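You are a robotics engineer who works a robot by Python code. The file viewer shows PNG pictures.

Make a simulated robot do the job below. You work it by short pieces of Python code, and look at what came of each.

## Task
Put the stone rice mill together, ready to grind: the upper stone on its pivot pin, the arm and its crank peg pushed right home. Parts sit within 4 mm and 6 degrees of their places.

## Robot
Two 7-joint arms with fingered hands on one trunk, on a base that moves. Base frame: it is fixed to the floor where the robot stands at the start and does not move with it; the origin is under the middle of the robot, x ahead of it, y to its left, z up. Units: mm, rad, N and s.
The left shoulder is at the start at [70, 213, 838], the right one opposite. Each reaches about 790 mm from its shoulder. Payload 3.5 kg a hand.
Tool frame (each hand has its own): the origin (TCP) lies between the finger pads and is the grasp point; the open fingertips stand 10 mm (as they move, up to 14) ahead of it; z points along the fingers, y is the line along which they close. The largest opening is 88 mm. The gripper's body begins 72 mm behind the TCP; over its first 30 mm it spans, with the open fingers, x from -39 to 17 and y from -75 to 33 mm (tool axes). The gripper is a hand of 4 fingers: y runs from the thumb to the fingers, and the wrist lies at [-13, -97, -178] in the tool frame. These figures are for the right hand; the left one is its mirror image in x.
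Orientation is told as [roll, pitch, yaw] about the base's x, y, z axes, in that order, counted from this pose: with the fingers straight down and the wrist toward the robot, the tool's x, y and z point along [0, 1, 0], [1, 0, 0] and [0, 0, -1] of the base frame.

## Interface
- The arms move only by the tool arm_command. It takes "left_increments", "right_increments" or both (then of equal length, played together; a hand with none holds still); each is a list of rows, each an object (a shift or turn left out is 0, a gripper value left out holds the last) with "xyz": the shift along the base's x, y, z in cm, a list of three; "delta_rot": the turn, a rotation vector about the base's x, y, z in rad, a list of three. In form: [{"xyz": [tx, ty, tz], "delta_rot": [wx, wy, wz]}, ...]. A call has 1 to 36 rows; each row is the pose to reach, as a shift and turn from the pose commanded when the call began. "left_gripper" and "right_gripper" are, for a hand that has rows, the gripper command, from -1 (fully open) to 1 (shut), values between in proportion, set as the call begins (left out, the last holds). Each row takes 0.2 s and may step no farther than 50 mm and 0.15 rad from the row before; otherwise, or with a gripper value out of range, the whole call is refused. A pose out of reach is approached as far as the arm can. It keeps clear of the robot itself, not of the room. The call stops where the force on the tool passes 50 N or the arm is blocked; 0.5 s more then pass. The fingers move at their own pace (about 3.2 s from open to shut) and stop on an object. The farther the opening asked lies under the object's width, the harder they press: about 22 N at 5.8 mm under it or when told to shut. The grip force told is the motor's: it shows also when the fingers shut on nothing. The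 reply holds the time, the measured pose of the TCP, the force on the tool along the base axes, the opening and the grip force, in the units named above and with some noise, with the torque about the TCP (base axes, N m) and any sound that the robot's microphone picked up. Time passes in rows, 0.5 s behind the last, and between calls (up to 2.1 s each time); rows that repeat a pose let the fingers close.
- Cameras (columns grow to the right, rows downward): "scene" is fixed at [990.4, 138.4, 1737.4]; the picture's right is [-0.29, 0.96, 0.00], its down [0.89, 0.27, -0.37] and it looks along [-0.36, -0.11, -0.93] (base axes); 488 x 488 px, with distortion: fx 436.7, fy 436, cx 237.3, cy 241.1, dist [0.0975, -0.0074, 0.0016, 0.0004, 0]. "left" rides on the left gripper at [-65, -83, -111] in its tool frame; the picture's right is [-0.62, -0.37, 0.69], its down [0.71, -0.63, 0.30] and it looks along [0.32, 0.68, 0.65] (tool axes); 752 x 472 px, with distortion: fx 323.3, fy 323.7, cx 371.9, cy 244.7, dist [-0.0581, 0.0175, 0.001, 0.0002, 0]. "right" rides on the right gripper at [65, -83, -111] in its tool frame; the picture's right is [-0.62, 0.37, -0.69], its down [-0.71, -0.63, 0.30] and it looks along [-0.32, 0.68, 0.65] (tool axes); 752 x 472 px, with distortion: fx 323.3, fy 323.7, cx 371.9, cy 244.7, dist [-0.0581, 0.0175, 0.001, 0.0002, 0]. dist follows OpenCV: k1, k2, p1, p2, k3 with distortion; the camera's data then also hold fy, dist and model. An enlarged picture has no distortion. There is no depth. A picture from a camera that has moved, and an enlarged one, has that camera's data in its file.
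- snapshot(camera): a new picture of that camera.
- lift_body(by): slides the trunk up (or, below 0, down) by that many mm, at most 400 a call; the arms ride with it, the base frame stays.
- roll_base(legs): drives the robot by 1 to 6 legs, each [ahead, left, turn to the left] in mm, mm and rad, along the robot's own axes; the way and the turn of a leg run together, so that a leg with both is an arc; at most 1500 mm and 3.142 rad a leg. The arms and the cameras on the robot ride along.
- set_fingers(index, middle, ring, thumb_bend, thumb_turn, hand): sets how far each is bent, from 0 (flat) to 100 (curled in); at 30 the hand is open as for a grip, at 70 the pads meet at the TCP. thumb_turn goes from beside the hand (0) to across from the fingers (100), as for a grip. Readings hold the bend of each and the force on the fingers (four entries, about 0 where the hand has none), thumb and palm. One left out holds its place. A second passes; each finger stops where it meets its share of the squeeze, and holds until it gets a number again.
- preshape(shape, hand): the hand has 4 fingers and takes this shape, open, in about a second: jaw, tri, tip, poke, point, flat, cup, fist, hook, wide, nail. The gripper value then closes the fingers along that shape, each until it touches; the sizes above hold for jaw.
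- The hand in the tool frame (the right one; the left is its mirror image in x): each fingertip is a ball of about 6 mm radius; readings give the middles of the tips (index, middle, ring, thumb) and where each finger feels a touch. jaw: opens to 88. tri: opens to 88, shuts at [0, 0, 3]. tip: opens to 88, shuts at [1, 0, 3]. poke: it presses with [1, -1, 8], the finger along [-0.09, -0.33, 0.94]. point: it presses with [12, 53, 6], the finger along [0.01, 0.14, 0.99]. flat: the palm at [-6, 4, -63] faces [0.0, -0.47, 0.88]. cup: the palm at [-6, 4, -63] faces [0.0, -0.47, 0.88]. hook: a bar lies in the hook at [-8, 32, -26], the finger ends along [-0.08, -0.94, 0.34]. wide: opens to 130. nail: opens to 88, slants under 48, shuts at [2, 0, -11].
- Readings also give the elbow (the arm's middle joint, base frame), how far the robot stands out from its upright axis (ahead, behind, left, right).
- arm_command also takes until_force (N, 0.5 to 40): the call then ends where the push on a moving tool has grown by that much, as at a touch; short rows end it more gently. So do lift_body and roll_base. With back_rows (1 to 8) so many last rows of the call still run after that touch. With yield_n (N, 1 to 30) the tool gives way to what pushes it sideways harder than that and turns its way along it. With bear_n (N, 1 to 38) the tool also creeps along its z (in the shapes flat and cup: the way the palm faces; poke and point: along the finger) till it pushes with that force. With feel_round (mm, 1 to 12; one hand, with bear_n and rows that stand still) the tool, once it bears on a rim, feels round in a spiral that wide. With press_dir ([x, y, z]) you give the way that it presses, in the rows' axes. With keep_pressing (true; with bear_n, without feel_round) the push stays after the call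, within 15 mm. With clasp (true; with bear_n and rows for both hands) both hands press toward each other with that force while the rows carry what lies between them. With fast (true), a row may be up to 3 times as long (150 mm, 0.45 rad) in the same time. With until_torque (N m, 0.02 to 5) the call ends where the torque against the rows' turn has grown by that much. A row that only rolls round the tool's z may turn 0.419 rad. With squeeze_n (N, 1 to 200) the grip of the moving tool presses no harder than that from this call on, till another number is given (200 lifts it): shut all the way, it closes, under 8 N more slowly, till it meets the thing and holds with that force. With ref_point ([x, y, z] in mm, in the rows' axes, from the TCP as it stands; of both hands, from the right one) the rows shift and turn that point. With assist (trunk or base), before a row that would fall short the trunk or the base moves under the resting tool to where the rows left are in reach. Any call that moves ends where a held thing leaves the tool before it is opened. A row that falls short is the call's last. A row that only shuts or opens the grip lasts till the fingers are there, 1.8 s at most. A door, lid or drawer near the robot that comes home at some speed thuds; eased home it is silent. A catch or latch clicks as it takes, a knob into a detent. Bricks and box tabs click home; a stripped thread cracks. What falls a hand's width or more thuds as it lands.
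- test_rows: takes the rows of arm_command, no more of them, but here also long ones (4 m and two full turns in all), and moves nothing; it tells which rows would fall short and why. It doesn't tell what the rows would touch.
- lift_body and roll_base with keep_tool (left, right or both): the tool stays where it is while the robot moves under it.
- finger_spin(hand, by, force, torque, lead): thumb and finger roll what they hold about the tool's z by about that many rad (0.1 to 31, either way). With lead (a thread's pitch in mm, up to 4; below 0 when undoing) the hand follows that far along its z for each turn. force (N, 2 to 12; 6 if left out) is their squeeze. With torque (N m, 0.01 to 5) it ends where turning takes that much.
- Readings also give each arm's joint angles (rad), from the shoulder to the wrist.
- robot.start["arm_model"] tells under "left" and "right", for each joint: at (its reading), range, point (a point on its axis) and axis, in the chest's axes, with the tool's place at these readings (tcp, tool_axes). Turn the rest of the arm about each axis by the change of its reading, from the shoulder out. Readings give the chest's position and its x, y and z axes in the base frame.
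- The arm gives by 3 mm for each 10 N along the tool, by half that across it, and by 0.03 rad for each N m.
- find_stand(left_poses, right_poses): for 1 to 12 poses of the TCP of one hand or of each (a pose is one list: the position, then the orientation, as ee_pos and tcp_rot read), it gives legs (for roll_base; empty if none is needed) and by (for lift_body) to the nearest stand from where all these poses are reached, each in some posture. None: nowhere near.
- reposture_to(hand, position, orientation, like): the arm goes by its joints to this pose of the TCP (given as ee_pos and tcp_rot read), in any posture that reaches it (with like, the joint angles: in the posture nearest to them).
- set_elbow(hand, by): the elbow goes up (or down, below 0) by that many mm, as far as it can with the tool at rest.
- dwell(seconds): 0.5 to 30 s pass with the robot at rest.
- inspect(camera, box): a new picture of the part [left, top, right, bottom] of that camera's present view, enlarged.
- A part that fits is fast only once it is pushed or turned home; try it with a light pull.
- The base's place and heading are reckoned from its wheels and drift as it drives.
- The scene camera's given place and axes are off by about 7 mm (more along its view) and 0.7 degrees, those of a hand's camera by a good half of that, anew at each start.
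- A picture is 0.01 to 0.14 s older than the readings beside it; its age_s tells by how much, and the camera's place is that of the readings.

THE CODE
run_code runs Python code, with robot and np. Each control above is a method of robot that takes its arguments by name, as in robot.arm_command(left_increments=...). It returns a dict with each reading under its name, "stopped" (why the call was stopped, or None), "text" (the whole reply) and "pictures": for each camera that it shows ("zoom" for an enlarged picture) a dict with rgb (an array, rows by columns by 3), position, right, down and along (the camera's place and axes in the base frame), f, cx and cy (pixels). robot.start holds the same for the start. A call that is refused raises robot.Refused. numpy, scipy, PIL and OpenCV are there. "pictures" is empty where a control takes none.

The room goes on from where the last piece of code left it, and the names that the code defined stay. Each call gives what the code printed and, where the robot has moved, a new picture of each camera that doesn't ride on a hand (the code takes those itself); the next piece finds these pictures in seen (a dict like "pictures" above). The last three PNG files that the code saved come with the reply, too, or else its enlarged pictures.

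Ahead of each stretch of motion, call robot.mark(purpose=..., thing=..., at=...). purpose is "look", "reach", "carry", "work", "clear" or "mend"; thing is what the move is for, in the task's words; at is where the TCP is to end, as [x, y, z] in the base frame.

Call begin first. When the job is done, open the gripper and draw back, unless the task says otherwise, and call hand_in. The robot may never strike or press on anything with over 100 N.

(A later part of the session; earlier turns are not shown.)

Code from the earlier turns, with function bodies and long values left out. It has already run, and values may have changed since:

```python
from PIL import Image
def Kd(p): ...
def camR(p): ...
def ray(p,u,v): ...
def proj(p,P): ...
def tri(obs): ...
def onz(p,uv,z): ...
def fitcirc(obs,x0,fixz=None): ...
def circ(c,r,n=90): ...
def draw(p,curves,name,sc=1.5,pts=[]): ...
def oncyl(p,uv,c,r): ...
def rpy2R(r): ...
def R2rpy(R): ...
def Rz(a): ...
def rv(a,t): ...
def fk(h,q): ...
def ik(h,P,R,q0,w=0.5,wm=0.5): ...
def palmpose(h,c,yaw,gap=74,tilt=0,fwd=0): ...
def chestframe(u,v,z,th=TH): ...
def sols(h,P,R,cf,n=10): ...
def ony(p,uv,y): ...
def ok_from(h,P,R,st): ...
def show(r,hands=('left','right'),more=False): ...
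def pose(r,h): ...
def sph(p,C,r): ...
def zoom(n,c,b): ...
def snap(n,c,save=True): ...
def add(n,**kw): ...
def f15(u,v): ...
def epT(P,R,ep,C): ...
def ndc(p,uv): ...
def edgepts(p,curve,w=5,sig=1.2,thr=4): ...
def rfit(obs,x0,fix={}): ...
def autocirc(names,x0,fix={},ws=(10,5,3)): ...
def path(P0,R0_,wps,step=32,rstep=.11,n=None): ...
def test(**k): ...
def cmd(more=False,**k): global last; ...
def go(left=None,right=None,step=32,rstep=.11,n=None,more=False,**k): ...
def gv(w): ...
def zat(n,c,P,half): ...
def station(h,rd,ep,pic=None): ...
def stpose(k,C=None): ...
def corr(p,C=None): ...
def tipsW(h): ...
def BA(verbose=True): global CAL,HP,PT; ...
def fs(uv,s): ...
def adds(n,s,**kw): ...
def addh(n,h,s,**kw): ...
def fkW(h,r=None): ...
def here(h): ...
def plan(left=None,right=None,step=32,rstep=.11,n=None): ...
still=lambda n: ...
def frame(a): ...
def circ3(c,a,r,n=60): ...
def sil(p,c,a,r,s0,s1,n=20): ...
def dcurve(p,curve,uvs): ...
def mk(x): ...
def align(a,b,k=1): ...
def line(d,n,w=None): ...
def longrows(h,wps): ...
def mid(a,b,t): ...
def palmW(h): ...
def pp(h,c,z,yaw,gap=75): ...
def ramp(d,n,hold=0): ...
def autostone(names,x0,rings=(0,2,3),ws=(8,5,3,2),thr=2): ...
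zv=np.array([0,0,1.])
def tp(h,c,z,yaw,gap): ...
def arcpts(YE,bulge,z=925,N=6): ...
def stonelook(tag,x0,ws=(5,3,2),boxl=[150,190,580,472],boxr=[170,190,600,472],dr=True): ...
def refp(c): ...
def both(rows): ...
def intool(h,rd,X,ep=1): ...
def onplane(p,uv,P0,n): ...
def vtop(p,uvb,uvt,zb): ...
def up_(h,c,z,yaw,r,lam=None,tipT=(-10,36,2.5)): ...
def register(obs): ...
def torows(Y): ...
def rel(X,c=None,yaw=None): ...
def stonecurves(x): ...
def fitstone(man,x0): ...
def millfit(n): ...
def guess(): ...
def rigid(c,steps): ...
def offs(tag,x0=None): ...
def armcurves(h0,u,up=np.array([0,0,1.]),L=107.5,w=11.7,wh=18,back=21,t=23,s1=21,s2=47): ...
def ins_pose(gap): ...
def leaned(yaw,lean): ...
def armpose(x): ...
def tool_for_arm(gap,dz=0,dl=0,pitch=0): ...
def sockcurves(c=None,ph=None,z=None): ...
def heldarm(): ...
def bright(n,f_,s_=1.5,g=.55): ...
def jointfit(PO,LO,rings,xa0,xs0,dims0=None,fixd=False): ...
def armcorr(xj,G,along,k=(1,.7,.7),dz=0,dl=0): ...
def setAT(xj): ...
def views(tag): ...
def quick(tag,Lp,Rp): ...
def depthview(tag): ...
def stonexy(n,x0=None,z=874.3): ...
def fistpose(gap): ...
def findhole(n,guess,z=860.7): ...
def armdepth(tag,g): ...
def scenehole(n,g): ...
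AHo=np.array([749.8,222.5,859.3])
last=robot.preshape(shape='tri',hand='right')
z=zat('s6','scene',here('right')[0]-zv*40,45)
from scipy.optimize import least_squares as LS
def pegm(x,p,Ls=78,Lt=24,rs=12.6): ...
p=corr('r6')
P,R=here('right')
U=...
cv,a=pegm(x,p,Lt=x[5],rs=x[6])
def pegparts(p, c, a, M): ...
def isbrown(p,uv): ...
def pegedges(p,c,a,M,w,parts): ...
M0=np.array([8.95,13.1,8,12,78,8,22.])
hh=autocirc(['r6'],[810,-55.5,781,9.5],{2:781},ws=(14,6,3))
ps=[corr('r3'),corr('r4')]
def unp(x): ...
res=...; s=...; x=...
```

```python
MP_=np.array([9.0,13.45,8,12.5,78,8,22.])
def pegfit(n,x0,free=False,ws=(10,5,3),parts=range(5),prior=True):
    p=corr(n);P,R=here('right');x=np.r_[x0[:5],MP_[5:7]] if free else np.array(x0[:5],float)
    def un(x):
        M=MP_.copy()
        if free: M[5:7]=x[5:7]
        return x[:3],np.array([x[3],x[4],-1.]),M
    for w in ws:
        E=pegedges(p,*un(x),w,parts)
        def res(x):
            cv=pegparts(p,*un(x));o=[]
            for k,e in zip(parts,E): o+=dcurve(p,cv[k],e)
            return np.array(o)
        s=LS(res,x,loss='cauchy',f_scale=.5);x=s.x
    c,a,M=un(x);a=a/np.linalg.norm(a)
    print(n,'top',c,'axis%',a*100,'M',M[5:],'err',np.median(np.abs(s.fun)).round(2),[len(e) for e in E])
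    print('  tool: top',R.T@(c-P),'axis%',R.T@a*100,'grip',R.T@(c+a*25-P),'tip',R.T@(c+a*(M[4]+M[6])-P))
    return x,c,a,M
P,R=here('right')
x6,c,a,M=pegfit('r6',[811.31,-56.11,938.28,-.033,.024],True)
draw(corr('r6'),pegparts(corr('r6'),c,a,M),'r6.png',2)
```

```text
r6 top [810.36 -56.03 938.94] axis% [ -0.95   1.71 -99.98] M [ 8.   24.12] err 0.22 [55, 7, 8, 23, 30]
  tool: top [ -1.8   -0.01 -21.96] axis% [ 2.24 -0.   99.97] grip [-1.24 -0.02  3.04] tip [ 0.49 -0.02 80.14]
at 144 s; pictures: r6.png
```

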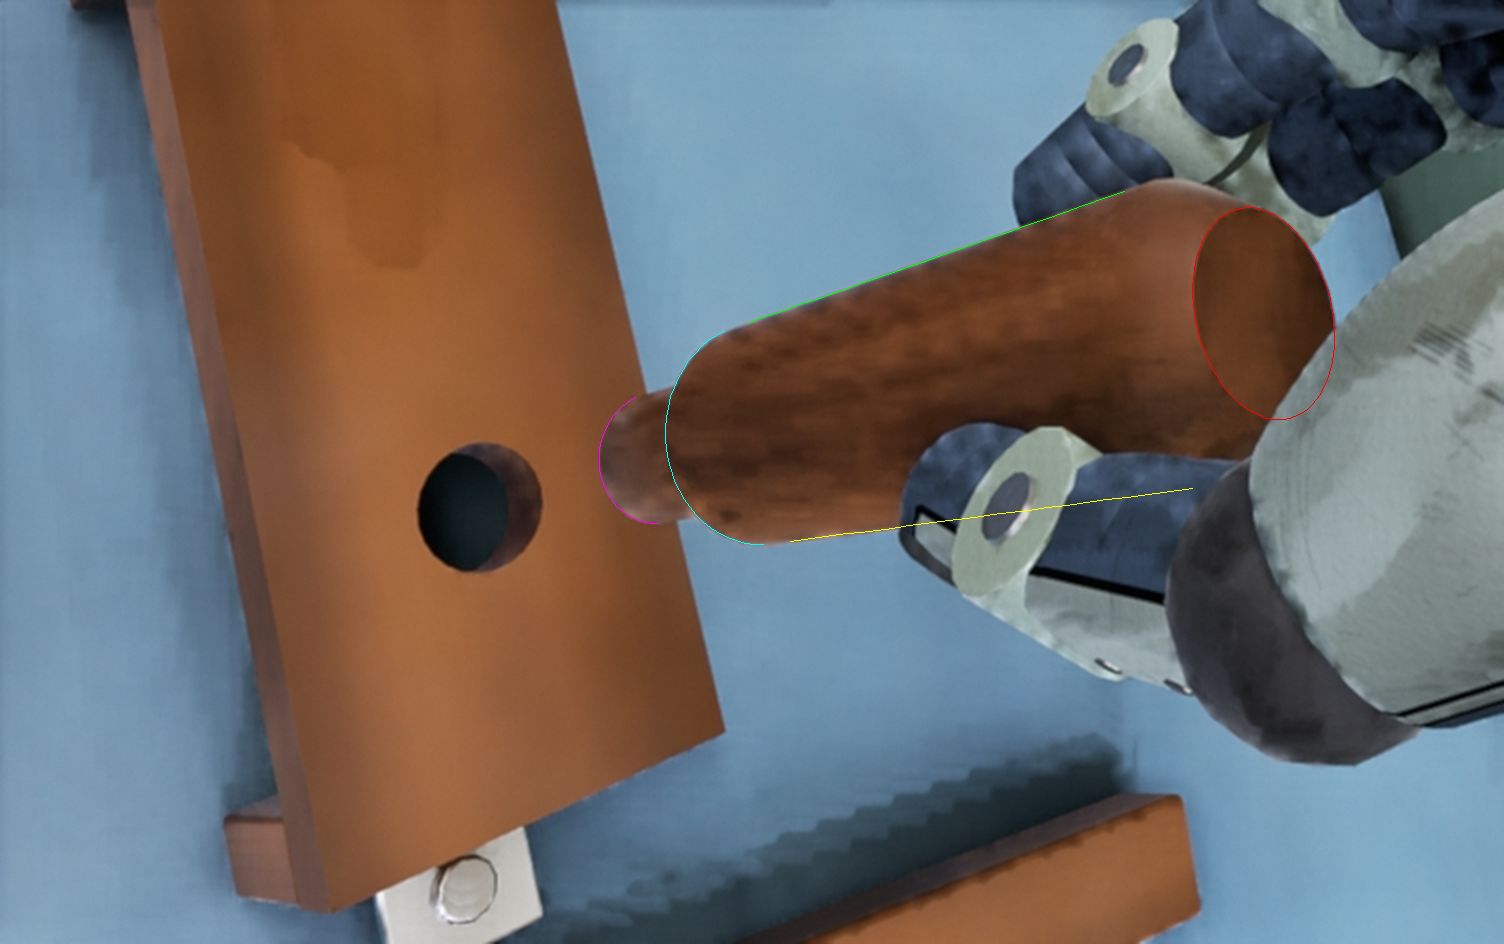

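```python
MP_[5:7]=[8,24]
tipT=np.array([.5,0,80.1])
RH=rpy2R([0,0,.95]);PHv=AHo+zv*17-RH@tipT
wps=[(np.array([812,20,955.]),rpy2R([0,0,.58])),(np.array([795,130,968.]),rpy2R([0,0,.78])),(PHv,RH)]
pl=plan(right=wps,step=30)
t=robot.test_rows(**pl)['text'];print(t,PHv)
if t.startswith('every row'):
    pl['right_increments']+=pl['right_increments'][-1:]
    cmd(more=True,**pl)
    z=zoom('r7','right',[150,240,440,420])
    P,R=here('right');print(P)
    c0=P+R@np.array([-1.8,0,-21.96]);a0=R@np.array([.0224,0,1])
    x7,c,a,M=pegfit('r7',[*c0,a0[0],a0[1]])
    draw(corr('r7'),pegparts(corr('r7'),c,a,M)+[circ(AHo,8.1)],'r7.png',2)
    z=zat('s7','scene',AHo,45);draw(corr('s7'),pegparts(corr('s7'),c,a,M)+[circ(AHo,8.1)],'s7.png',2)
```

```text
every row is in reach
right fingertips at the last pose, as now bent (base frame): [[754.0, 236.0, 952.0], [767.0, 228.0, 952.0], [767.0, 205.0, 1010.0], [742.0, 206.0, 953.0]] [750.21 222.21 956.4 ]
t 147.4 stopped: None base [312.8, 58.1, 0.488] chest [316.1, 62.7, 1035.6]
right [752.7, 220.5, 953.7] [0.001, 0.003, 0.946] F [0.3, 0.3, -0.3] T [0.0, -0.02, -0.01] w 17.5 g 15.5 q [2.485, 0.52, 1.052, 2.098, 0.86, -0.077, -0.407] elb [691.8, -121.3, 1239.6]
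    tri bend [63.0, 62.0, 100.0, 60.0, 100.0] ff [7.8, 7.8, 0.0, 0.1, 14.6, 0.0] tips [[8.2, 14.6, 3.3], [-6.6, 15.4, 3.1], [-21.1, -2.8, -55.5], [1.8, -17.4, 2.3]]
extra {'right_touch': [[5.9, 10.7, 2.8], [-5.1, 11.1, 2.8], None, [1.5, -12.6, 2.0]], "right joints allow a turn about the tool's z of": [1.571, -3.142]}
[750.29 221.33 954.56]
r7 top [751.24 220.27 976.43] axis% [ -1.63   2.05 -99.97] M [ 8. 24.] err 0.23 [58, 24, 5, 28, 29]
  tool: top [ -1.39  -0.35 -21.87] axis% [ 2.46  0.91 99.97] grip [-0.77 -0.12  3.13] tip [ 1.12  0.57 80.1 ]
at 147 s; pictures: scene, r7.png, s7.png
```

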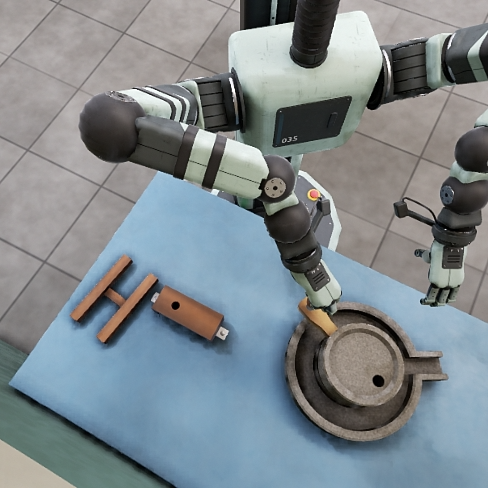

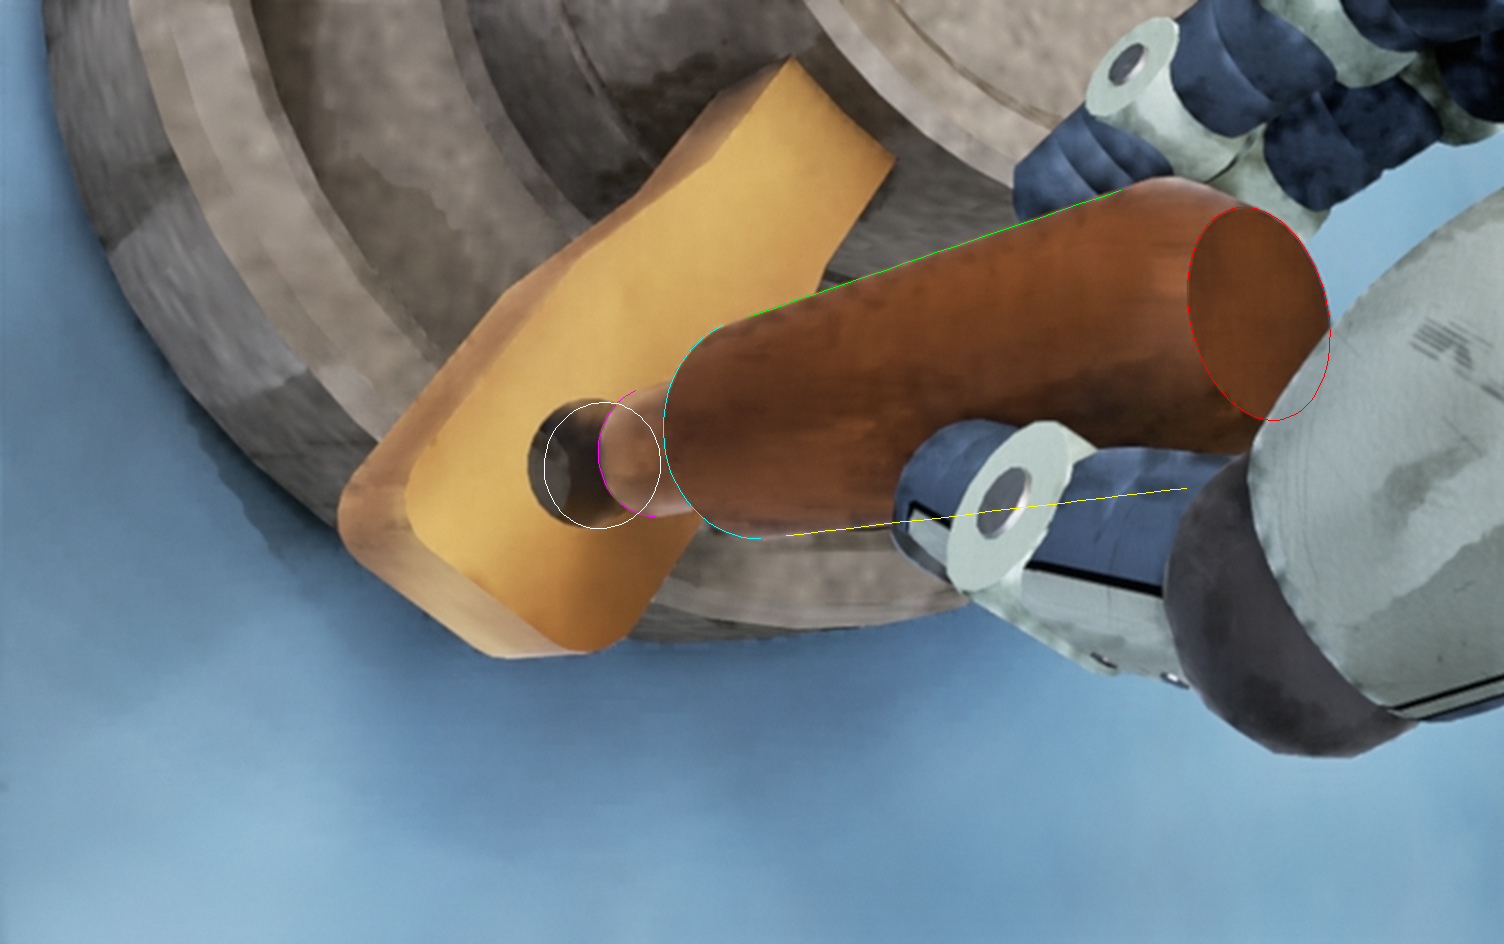

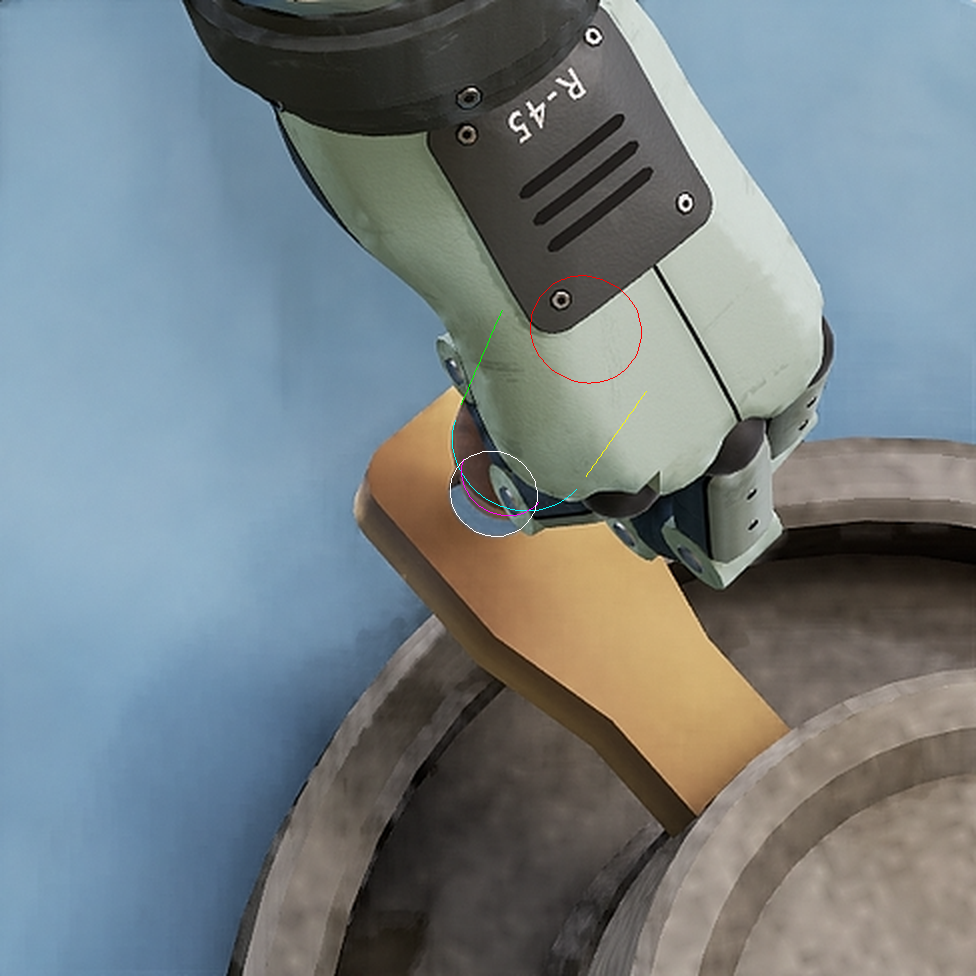

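```python
def holefit(n,g,z,r=None,span=1.35,ws=(14,6,3),vdir=None):
    p=corr(n);x=np.array([g[0],g[1],8.15])
    v=(p['position']-np.array([g[0],g[1],z])) if vdir is None else np.array(vdir,float);t0=np.arctan2(v[1],v[0]);th=t0+np.linspace(-span,span,50)
    cv=lambda x: np.c_[x[0]+(r or x[2])*np.cos(th),x[1]+(r or x[2])*np.sin(th),np.full(50,z)]
    for w in ws:
        e=edgepts(p,cv(x),w,thr=2)
        s=LS(lambda x:np.array(dcurve(p,cv(x),e)),x,loss='cauchy',f_scale=.5);x=s.x
    return np.array([x[0],x[1],z]),x[2],np.median(np.abs(s.fun)).round(2),cv(x)
z=zoom('r8','right',[215,290,340,369])
g=onz(corr('r7'),[587/2,461/2],859.3);print(g)
for zz in(857.3,859.3):
    h7=holefit('r7',g,zz);print(h7[:3])
    h8=holefit('r8',g,zz);print(h8[:3])
tip=c+a*102;print('tip',tip)
t8=holefit('r8',tip,tip[2],ws=(6,3));print('tip r8',t8[:3])
draw(corr('r8'),[h8[3],t8[3]],'r8.png',2)
z=zat('s8','scene',AHo,20)
hs=holefit('s8',AHo,859.3,span=.9,vdir=[.8,-.6,0],ws=(6,3),r=8.15);print('scene hole',hs[:3])
Image.fromarray(z['rgb']).resize((976,976),Image.LANCZOS).save('s8a.png')
draw(corr('s8'),pegparts(corr('s8'),c,a,M)[3:]+[hs[3],circ(tip,8)],'s8.png',2)
```

```text
[747.52 222.83 859.3 ]
(array([748.52, 223.04, 857.3 ]), np.float64(8.199811324550026), np.float64(0.01))
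(array([748.59, 223.04, 857.3 ]), np.float64(8.278767625766392), np.float64(0.24))
(array([747.56, 222.75, 859.3 ]), np.float64(8.119492810884617), np.float64(0.01))
(array([747.65, 222.75, 859.3 ]), np.float64(8.202811340333389), np.float64(0.21))
tip [749.58 222.35 874.46]
tip r8 (array([749.72, 222.34, 874.46]), np.float64(8.036186447089984), np.float64(0.23))
scene hole (array([749.82, 222.36, 859.3 ]), np.float64(8.15), np.float64(0.05))
at 147 s; pictures: r8.png, s8a.png, s8.png
```

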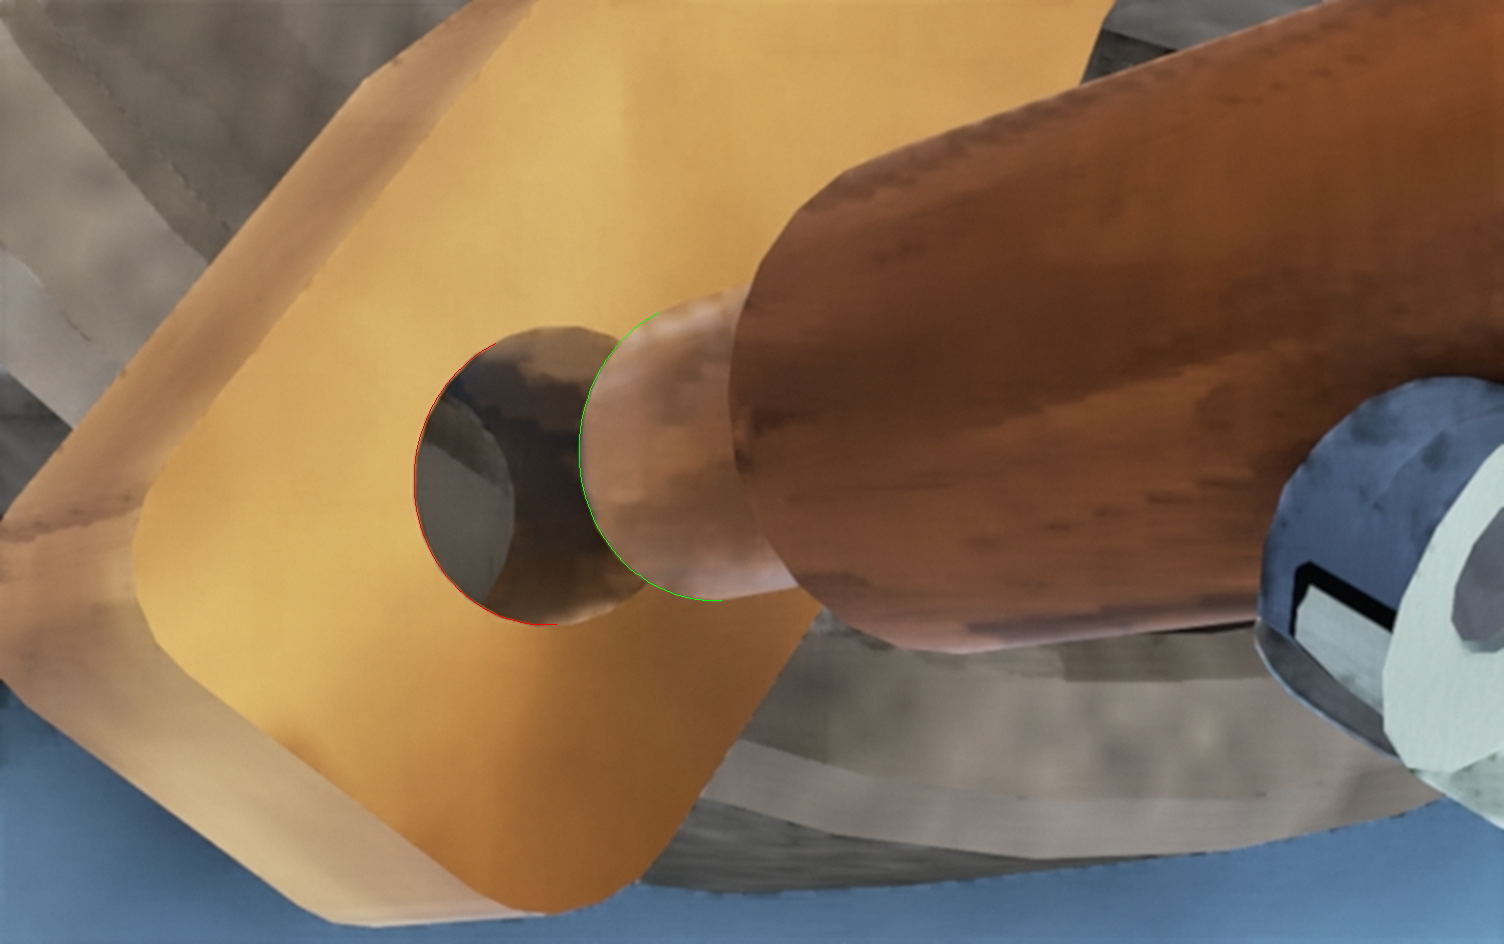

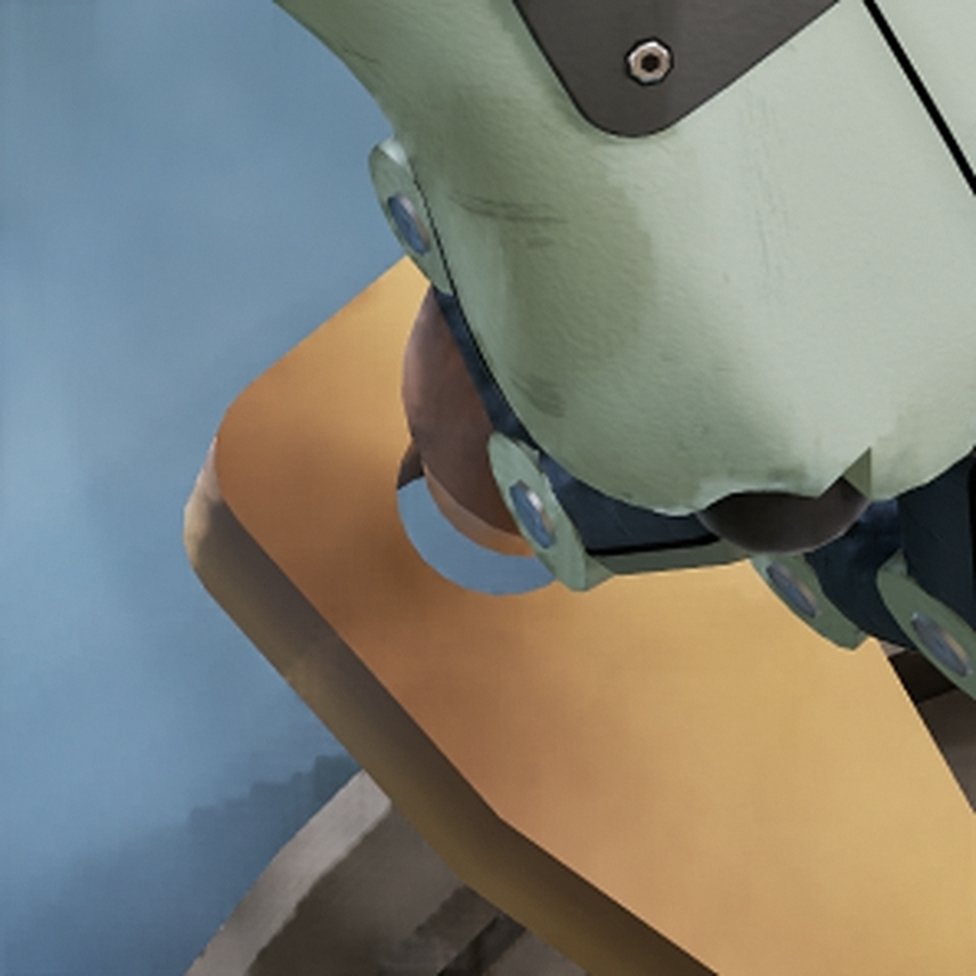

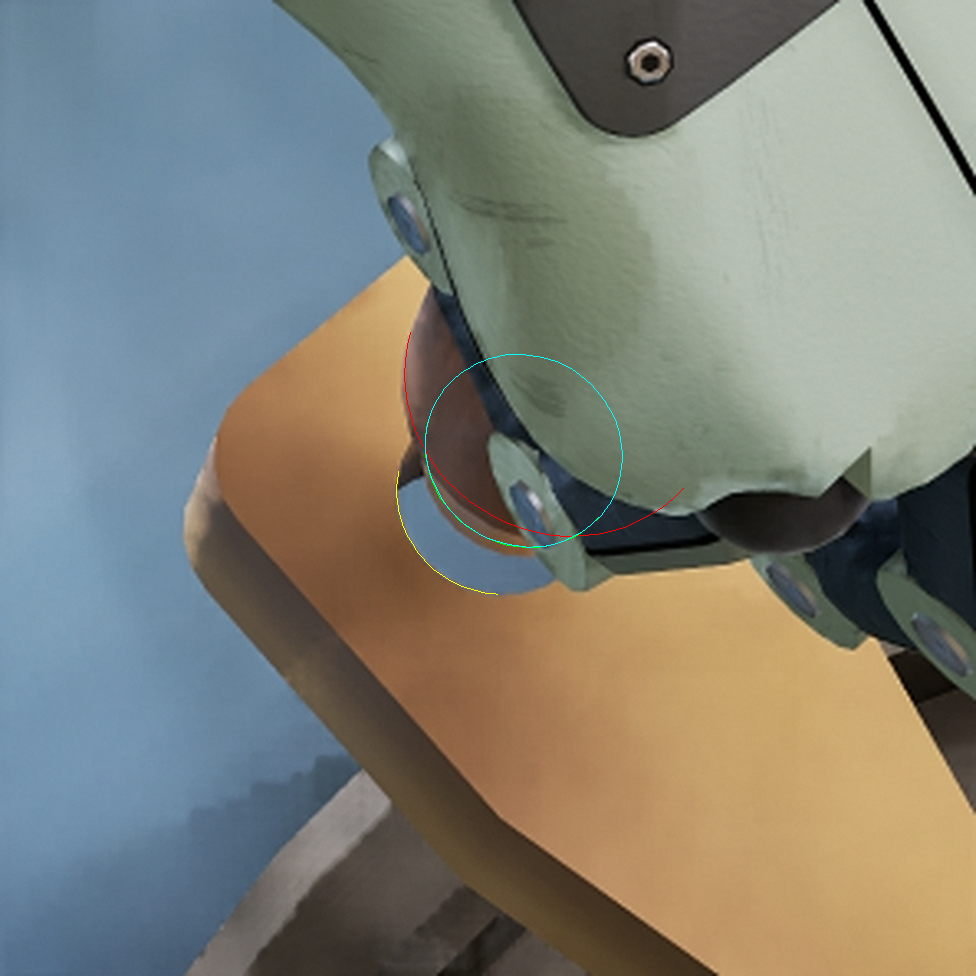

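```python
P,R=here('right')
ad=np.array([.003,.006,-1]);ad/=np.linalg.norm(ad)
dR=align(a,ad);tipN=tip+np.array([-1.0,.5,-14.0])
Pn=tipN+dR@(P-tip);print(Pn-P)
pl=plan(right=[(Pn,dR@R)],n=3);pl['right_increments']+=pl['right_increments'][-1:]*2
cmd(more=True,**pl)
cT=R.T@(c-P);aT=R.T@a
def relmeas(k):
    global c,a,M,tip,cT,aT
    P,R=here('right');print(P)
    zoom('r%d'%k,'right',[150,240,440,420]);c0=P+R@cT;a0=R@aT
    x,c,a,M=pegfit('r%d'%k,[*c0,a0[0],a0[1]],ws=(5,3));tip=c+a*102;cT=R.T@(c-P);aT=R.T@a
    z=zoom('rz%d'%k,'right',[215,290,340,369]);Image.fromarray(z['rgb']).resize((1504,944),Image.LANCZOS).save('rz.png')
    z=zat('sz%d'%k,'scene',AHo,20);Image.fromarray(z['rgb']).resize((976,976),Image.LANCZOS).save('sz.png')
    print('tip',tip)
relmeas(9)
```

```text
[ -2.54   1.66 -13.99]
t 148.4 stopped: None base [312.8, 58.1, 0.488] chest [316.1, 62.7, 1035.6]
right [749.1, 221.7, 940.9] [-0.027, 0.001, 0.946] F [-0.9, 0.0, -0.4] T [0.02, 0.01, -0.03] w 17.5 g 15.2 q [2.47, 0.494, 1.042, 2.124, 0.86, -0.024, -0.384] elb [689.0, -110.6, 1238.9]
    tri bend [63.0, 62.0, 100.0, 60.0, 100.0] ff [7.8, 7.7, 0.1, 0.0, 14.6, 0.0] tips [[8.2, 14.6, 3.3], [-6.6, 15.4, 3.1], [-21.1, -2.8, -55.5], [1.8, -17.4, 2.3]]
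extra {'left_mean force': [0.39, -0.17, -0.1], 'right_mean force': [-0.06, 0.24, 0.39], 'right_touch': [[6.4, 11.7, 2.9], [-4.9, 11.7, 4.0], None, [0.7, -13.0, 2.2]], "right joints allow a turn about the tool's z of": [1.571, -3.142]}
[746.94 222.31 941.  ]
r9 top [747.34 221.52 962.93] axis% [   0.62    0.65 -100.  ] M [ 8. 24.] err 0.24 [58, 23, 3, 26, 30]
  tool: top [ -1.37  -0.42 -21.9 ] axis% [ 2.54  0.97 99.96] grip [-0.74 -0.18  3.09] tip [ 1.22  0.57 80.06]
tip [747.98 222.18 860.94]
at 148 s; pictures: scene, rz.png, sz.png
```

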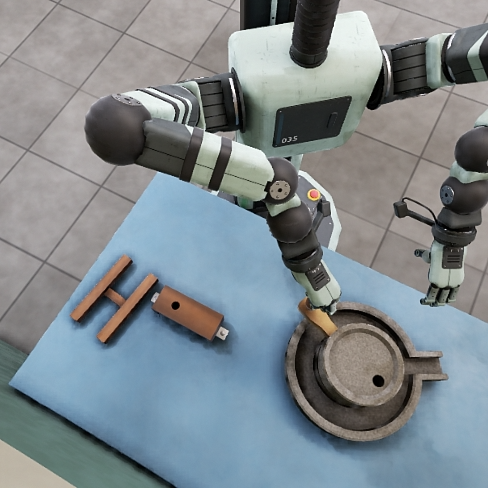

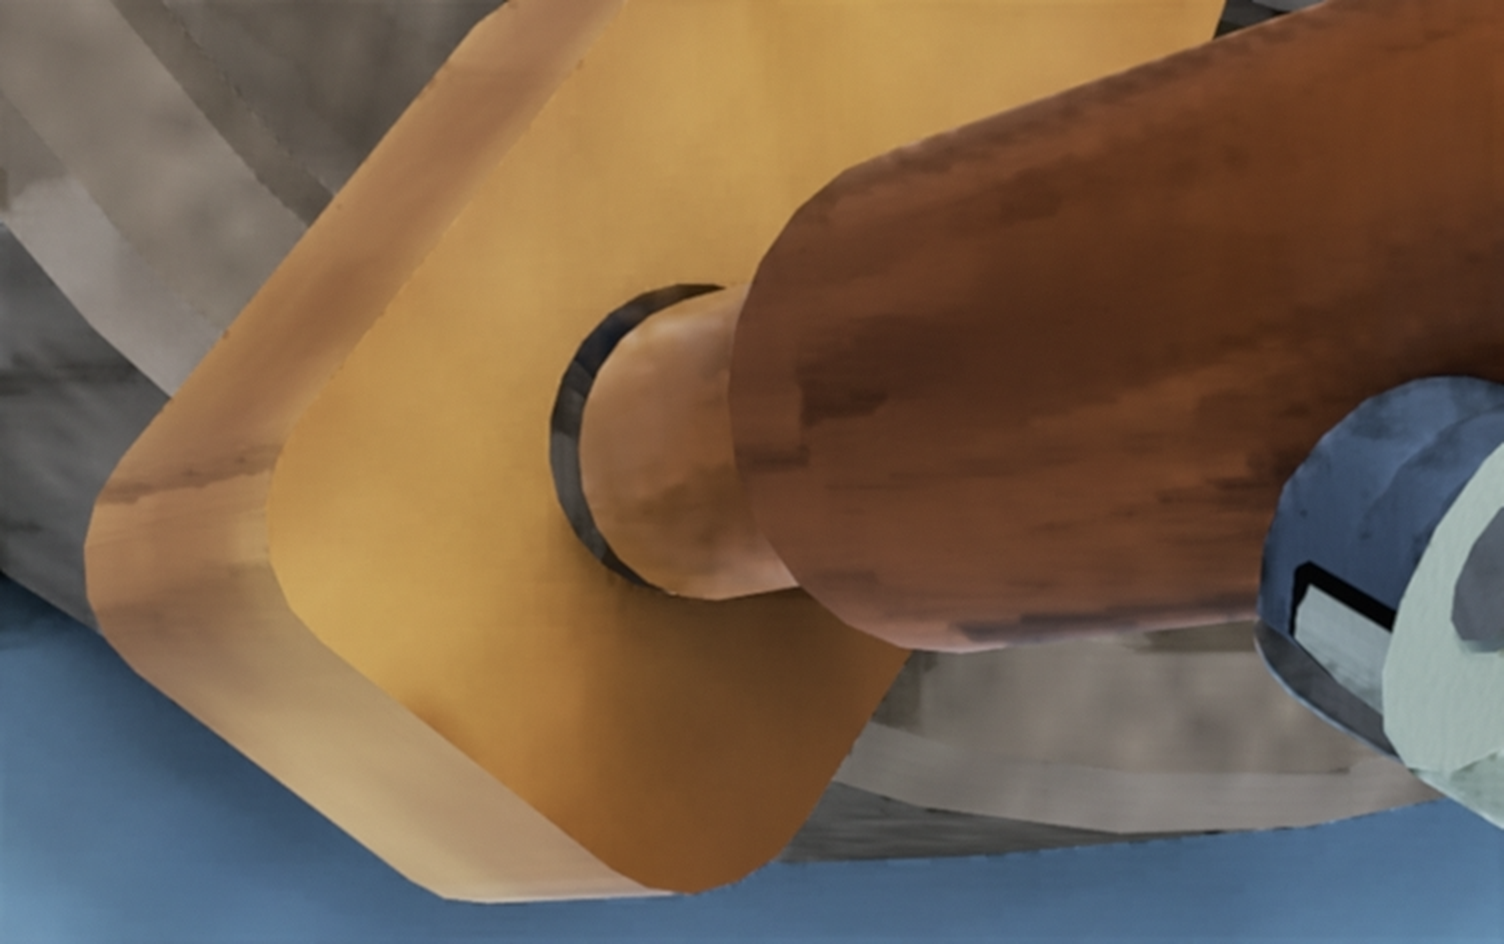

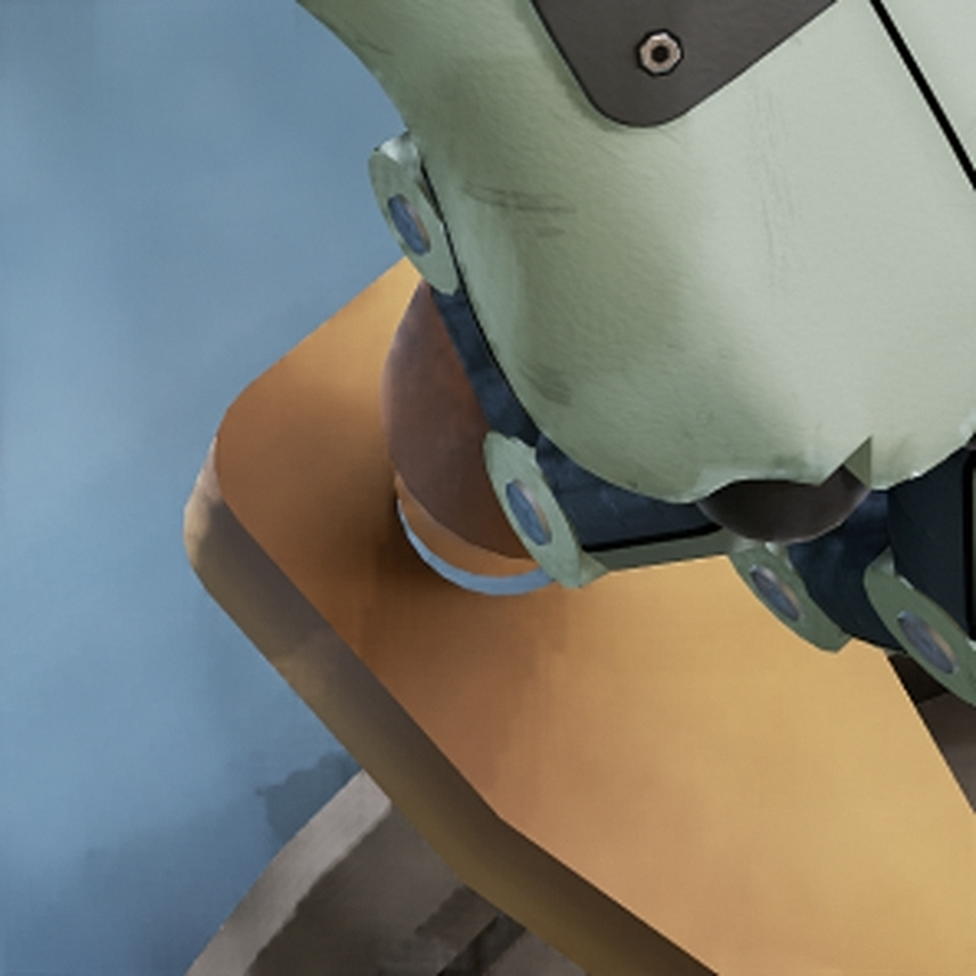

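```python
def ptsfit(n,uv,g,z,r):
    p=corr(n);s=LS(lambda x:np.array(dcurve(p,circ([x[0],x[1],z],r),[fs(u,2) for u in uv])),np.array(g[:2],float));return s.x,np.abs(s.fun).max().round(2)
for gap in(2,3.5,5):
    h=holefit('rz9',[748.3,223,0],tip[2]-gap,ws=(5,3),r=8.27);t=holefit('rz9',tip,tip[2],ws=(4,3),r=8.03)
    ts=ptsfit('sz9',[(395,490),(402,515),(420,542),(445,563),(475,575),(500,577),(535,570)],AHo,859.3+gap,8.0)
    hs_=ptsfit('sz9',[(398,510),(412,545),(440,577),(470,591),(500,595),(535,590)],AHo,859.3,8.2)
    print(gap,'hand',(t[0]-h[0])[:2],h[2],t[2],'scene',ts[0]-hs_[0],ts[1],hs_[1])
```

```text
2 hand [ 0.3  -0.85] 0.59 0.23 scene [-0.66 -0.83] 0.19 0.52
3.5 hand [-0.27 -0.85] 0.24 0.23 scene [-0.26 -0.96] 0.16 0.52
5 hand [-1.01 -1.04] 0.22 0.23 scene [ 0.14 -1.08] 0.16 0.52
at 148 s; pictures: none, as the robot has not moved
```

```python
z0=here('right')[0][2]; zr0=last['right_ee_pos'][2]
cmd(more=True,right_increments=[{'xyz':[.027,.09,-z/10]} for z in (.4,1.2,2.5,4,6,9,12,15,18,21,24,26,28,29.5)],until_force=5)
print('sunk',z0-here('right')[0][2])
relmeas(10)
```

```text
t 151.7 stopped: None base [312.8, 58.1, 0.488] chest [315.7, 62.5, 1035.7]
right [749.4, 222.2, 911.9] [-0.025, -0.001, 0.946] F [-0.3, -1.2, 3.1] T [-0.01, -0.03, 0.0] w 17.7 g 21.8 q [2.412, 0.48, 1.009, 2.149, 0.827, 0.065, -0.379] elb [698.7, -104.6, 1228.5]
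    tri bend [63.0, 62.0, 100.0, 60.0, 100.0] ff [8.6, 8.4, 0.0, 0.1, 16.7, 0.0] tips [[8.2, 14.6, 3.3], [-7.2, 13.8, 3.5], [-21.1, -2.8, -55.5], [1.8, -17.4, 2.3]]
extra {'right_touch': [[6.5, 11.7, 2.1], [-5.2, 10.9, 4.0], None, [1.0, -14.2, 2.6]], "right joints allow a turn about the tool's z of": [1.571, -2.967]}
sunk 28.24310817043147
[747.07 222.58 912.76]
r10 top [747.17 221.55 935.27] axis% [  1.15   1.04 -99.99] M [ 8. 24.] err 0.2 [57, 23, 6, 28, 0]
  tool: top [ -1.22  -0.74 -22.49] axis% [ 2.1   1.37 99.97] grip [-0.7  -0.4   2.51] tip [ 0.92  0.66 79.48]
tip [748.34 222.61 833.28]
at 152 s; pictures: scene, rz.png, sz.png
```

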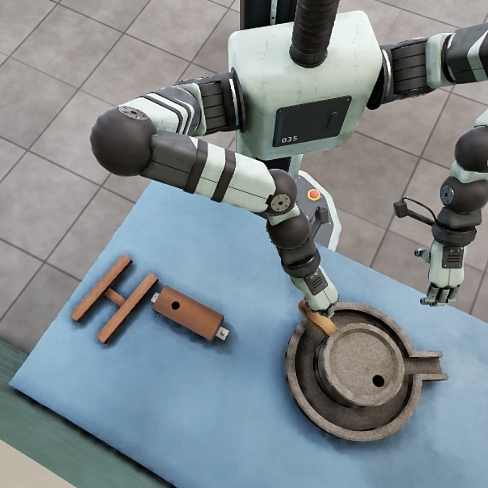

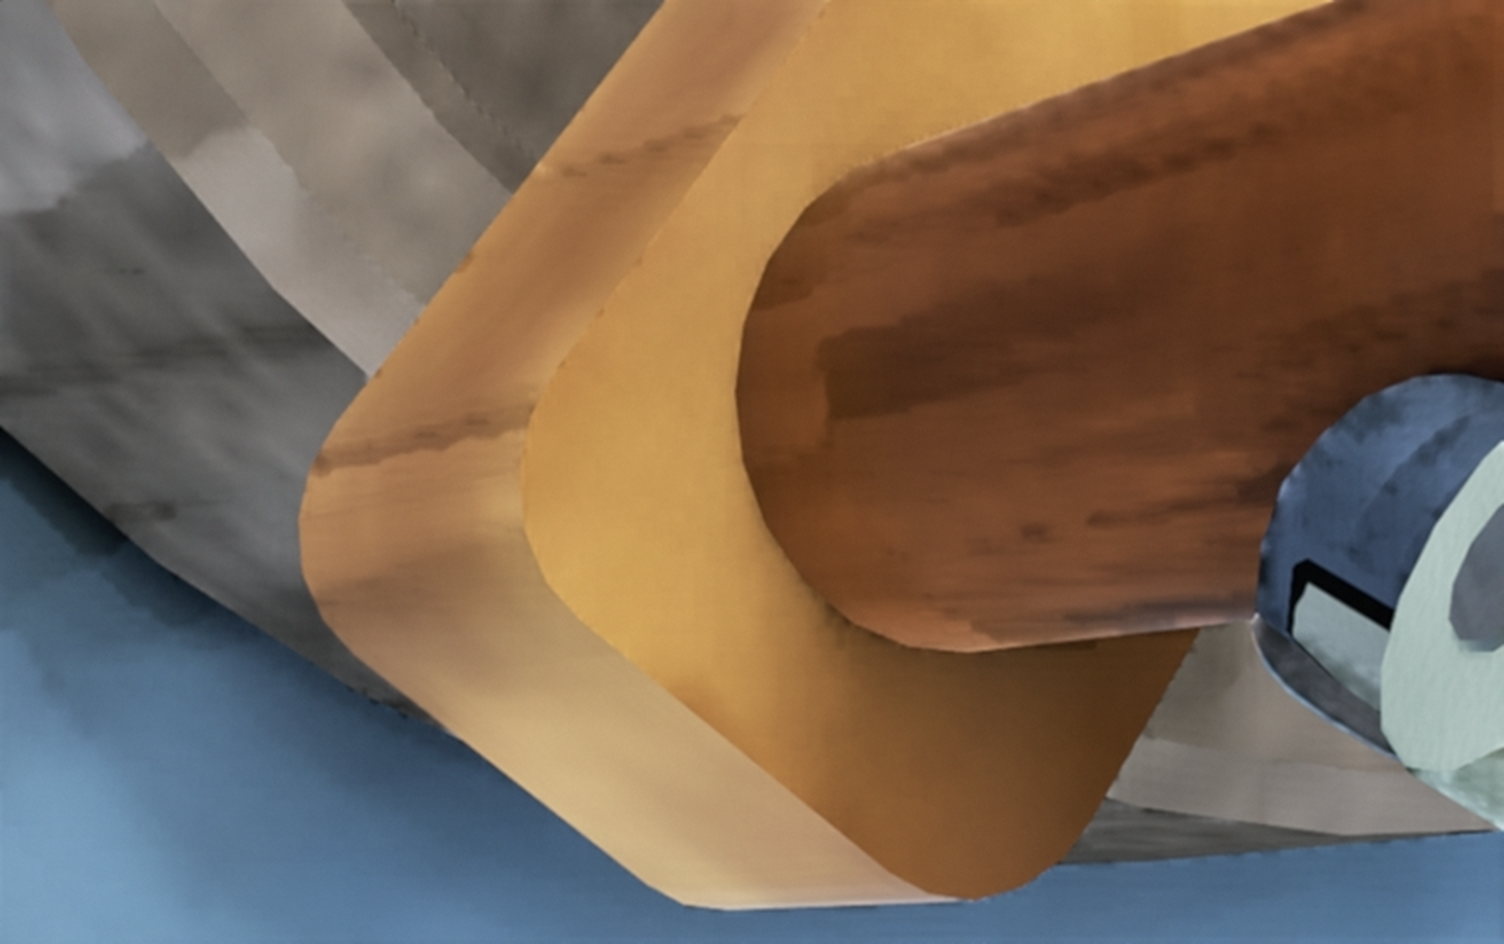

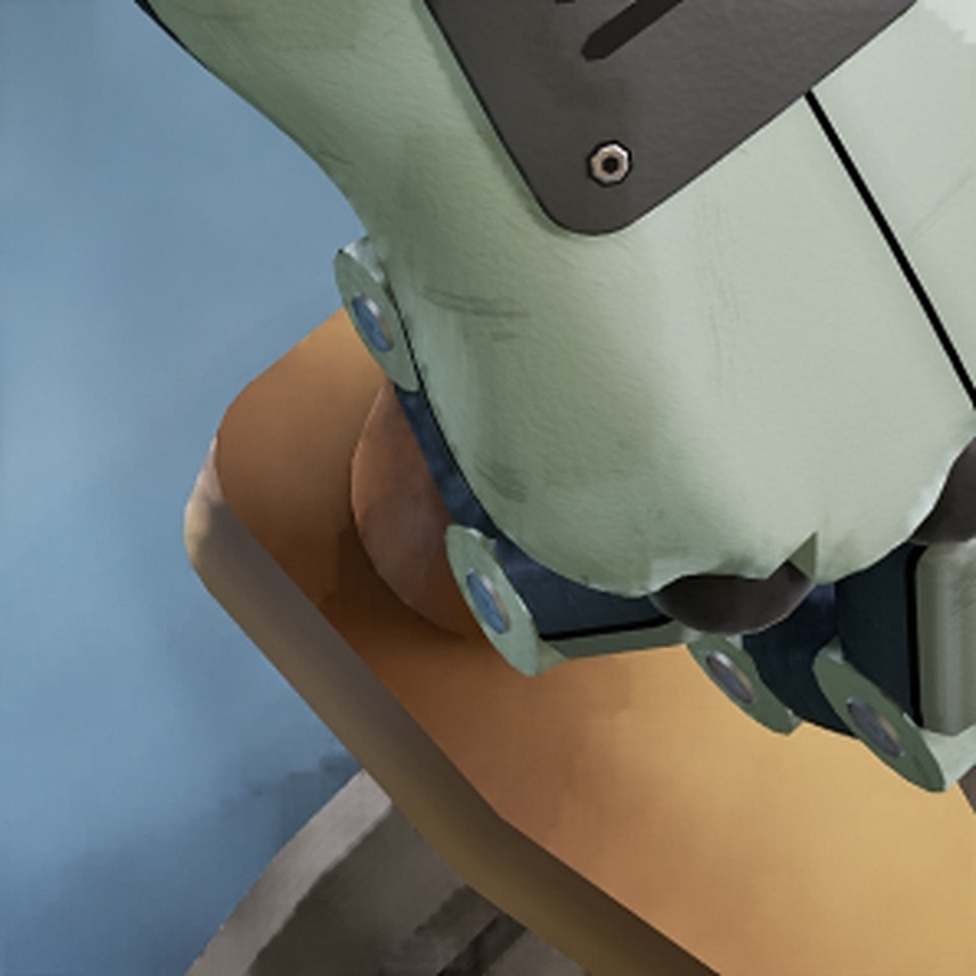

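```python
P,R=here('right')
robot.mark(purpose='work',thing='crank peg',at=[float(P[0]),float(P[1]),float(P[2]-1)])
cmd(more=True,right_increments=still(7),bear_n=10,press_dir=[0,0,-1])
print(last['text'][-400:])
relmeas(11)
```

```text
t 153.3 stopped: None base [312.8, 58.1, 0.488] chest [314.4, 62.8, 1034.8]
right [748.8, 222.2, 913.8] [-0.024, -0.006, 0.945] F [-0.7, -1.9, 9.6] T [0.02, 0.03, 0.01] w 17.0 g 22.6 q [2.409, 0.48, 1.007, 2.15, 0.824, 0.072, -0.38] elb [701.3, -107.6, 1230.1]
    tri bend [63.0, 63.0, 100.0, 60.0, 100.0] ff [11.5, 11.6, 0.0, 0.0, 22.5, 0.0] tips [[7.4, 13.8, 2.9], [-7.2, 13.8, 3.5], [-21.1, -2.8, -55.5], [1.8, -17.4, 2.3]]
extra {'left_mean force': [0.17, -0.24, -0.26], 'right_mean force': [-0.82, -1.57, 8.53], 'right_touch': [[6.1, 10.7, 2.9], [-5.2, 12.0, 3.6], None, [1.5, -14.0, 1.9]], "right joints allow a turn about the tool's z of": [1.571, -2.967]}
 0.48, 1.007, 2.15, 0.824, 0.072, -0.38]
right_elbow: [701.3, -107.6, 1230.1]
right joints allow a turn about the tool's z of: [1.571, -2.967]
trunk travel left (down, up): [-599.0, 241.0]
robot x, y, heading: [312.8, 58.1, 0.488]
stands out: [526.0, 265.0, 440.0, 398.0]
chest position: [314.4, 62.8, 1034.8]
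chest axes: [[0.8828, 0.4698, -0.0015], [-0.4698, 0.8828, -0.0002], [0.0013, 0.0008, 1.0]]
[747.21 222.81 913.13]
r11 top [747.29 221.71 936.13] axis% [  1.09   1.1  -99.99] M [ 8. 24.] err 0.22 [55, 24, 6, 28, 2]
  tool: top [ -1.25  -0.7  -22.98] axis% [ 2.11  0.91 99.97] grip [-0.72 -0.47  2.01] tip [ 0.91  0.23 78.99]
tip [748.4  222.83 834.15]
at 153 s; pictures: scene, rz.png, sz.png
```

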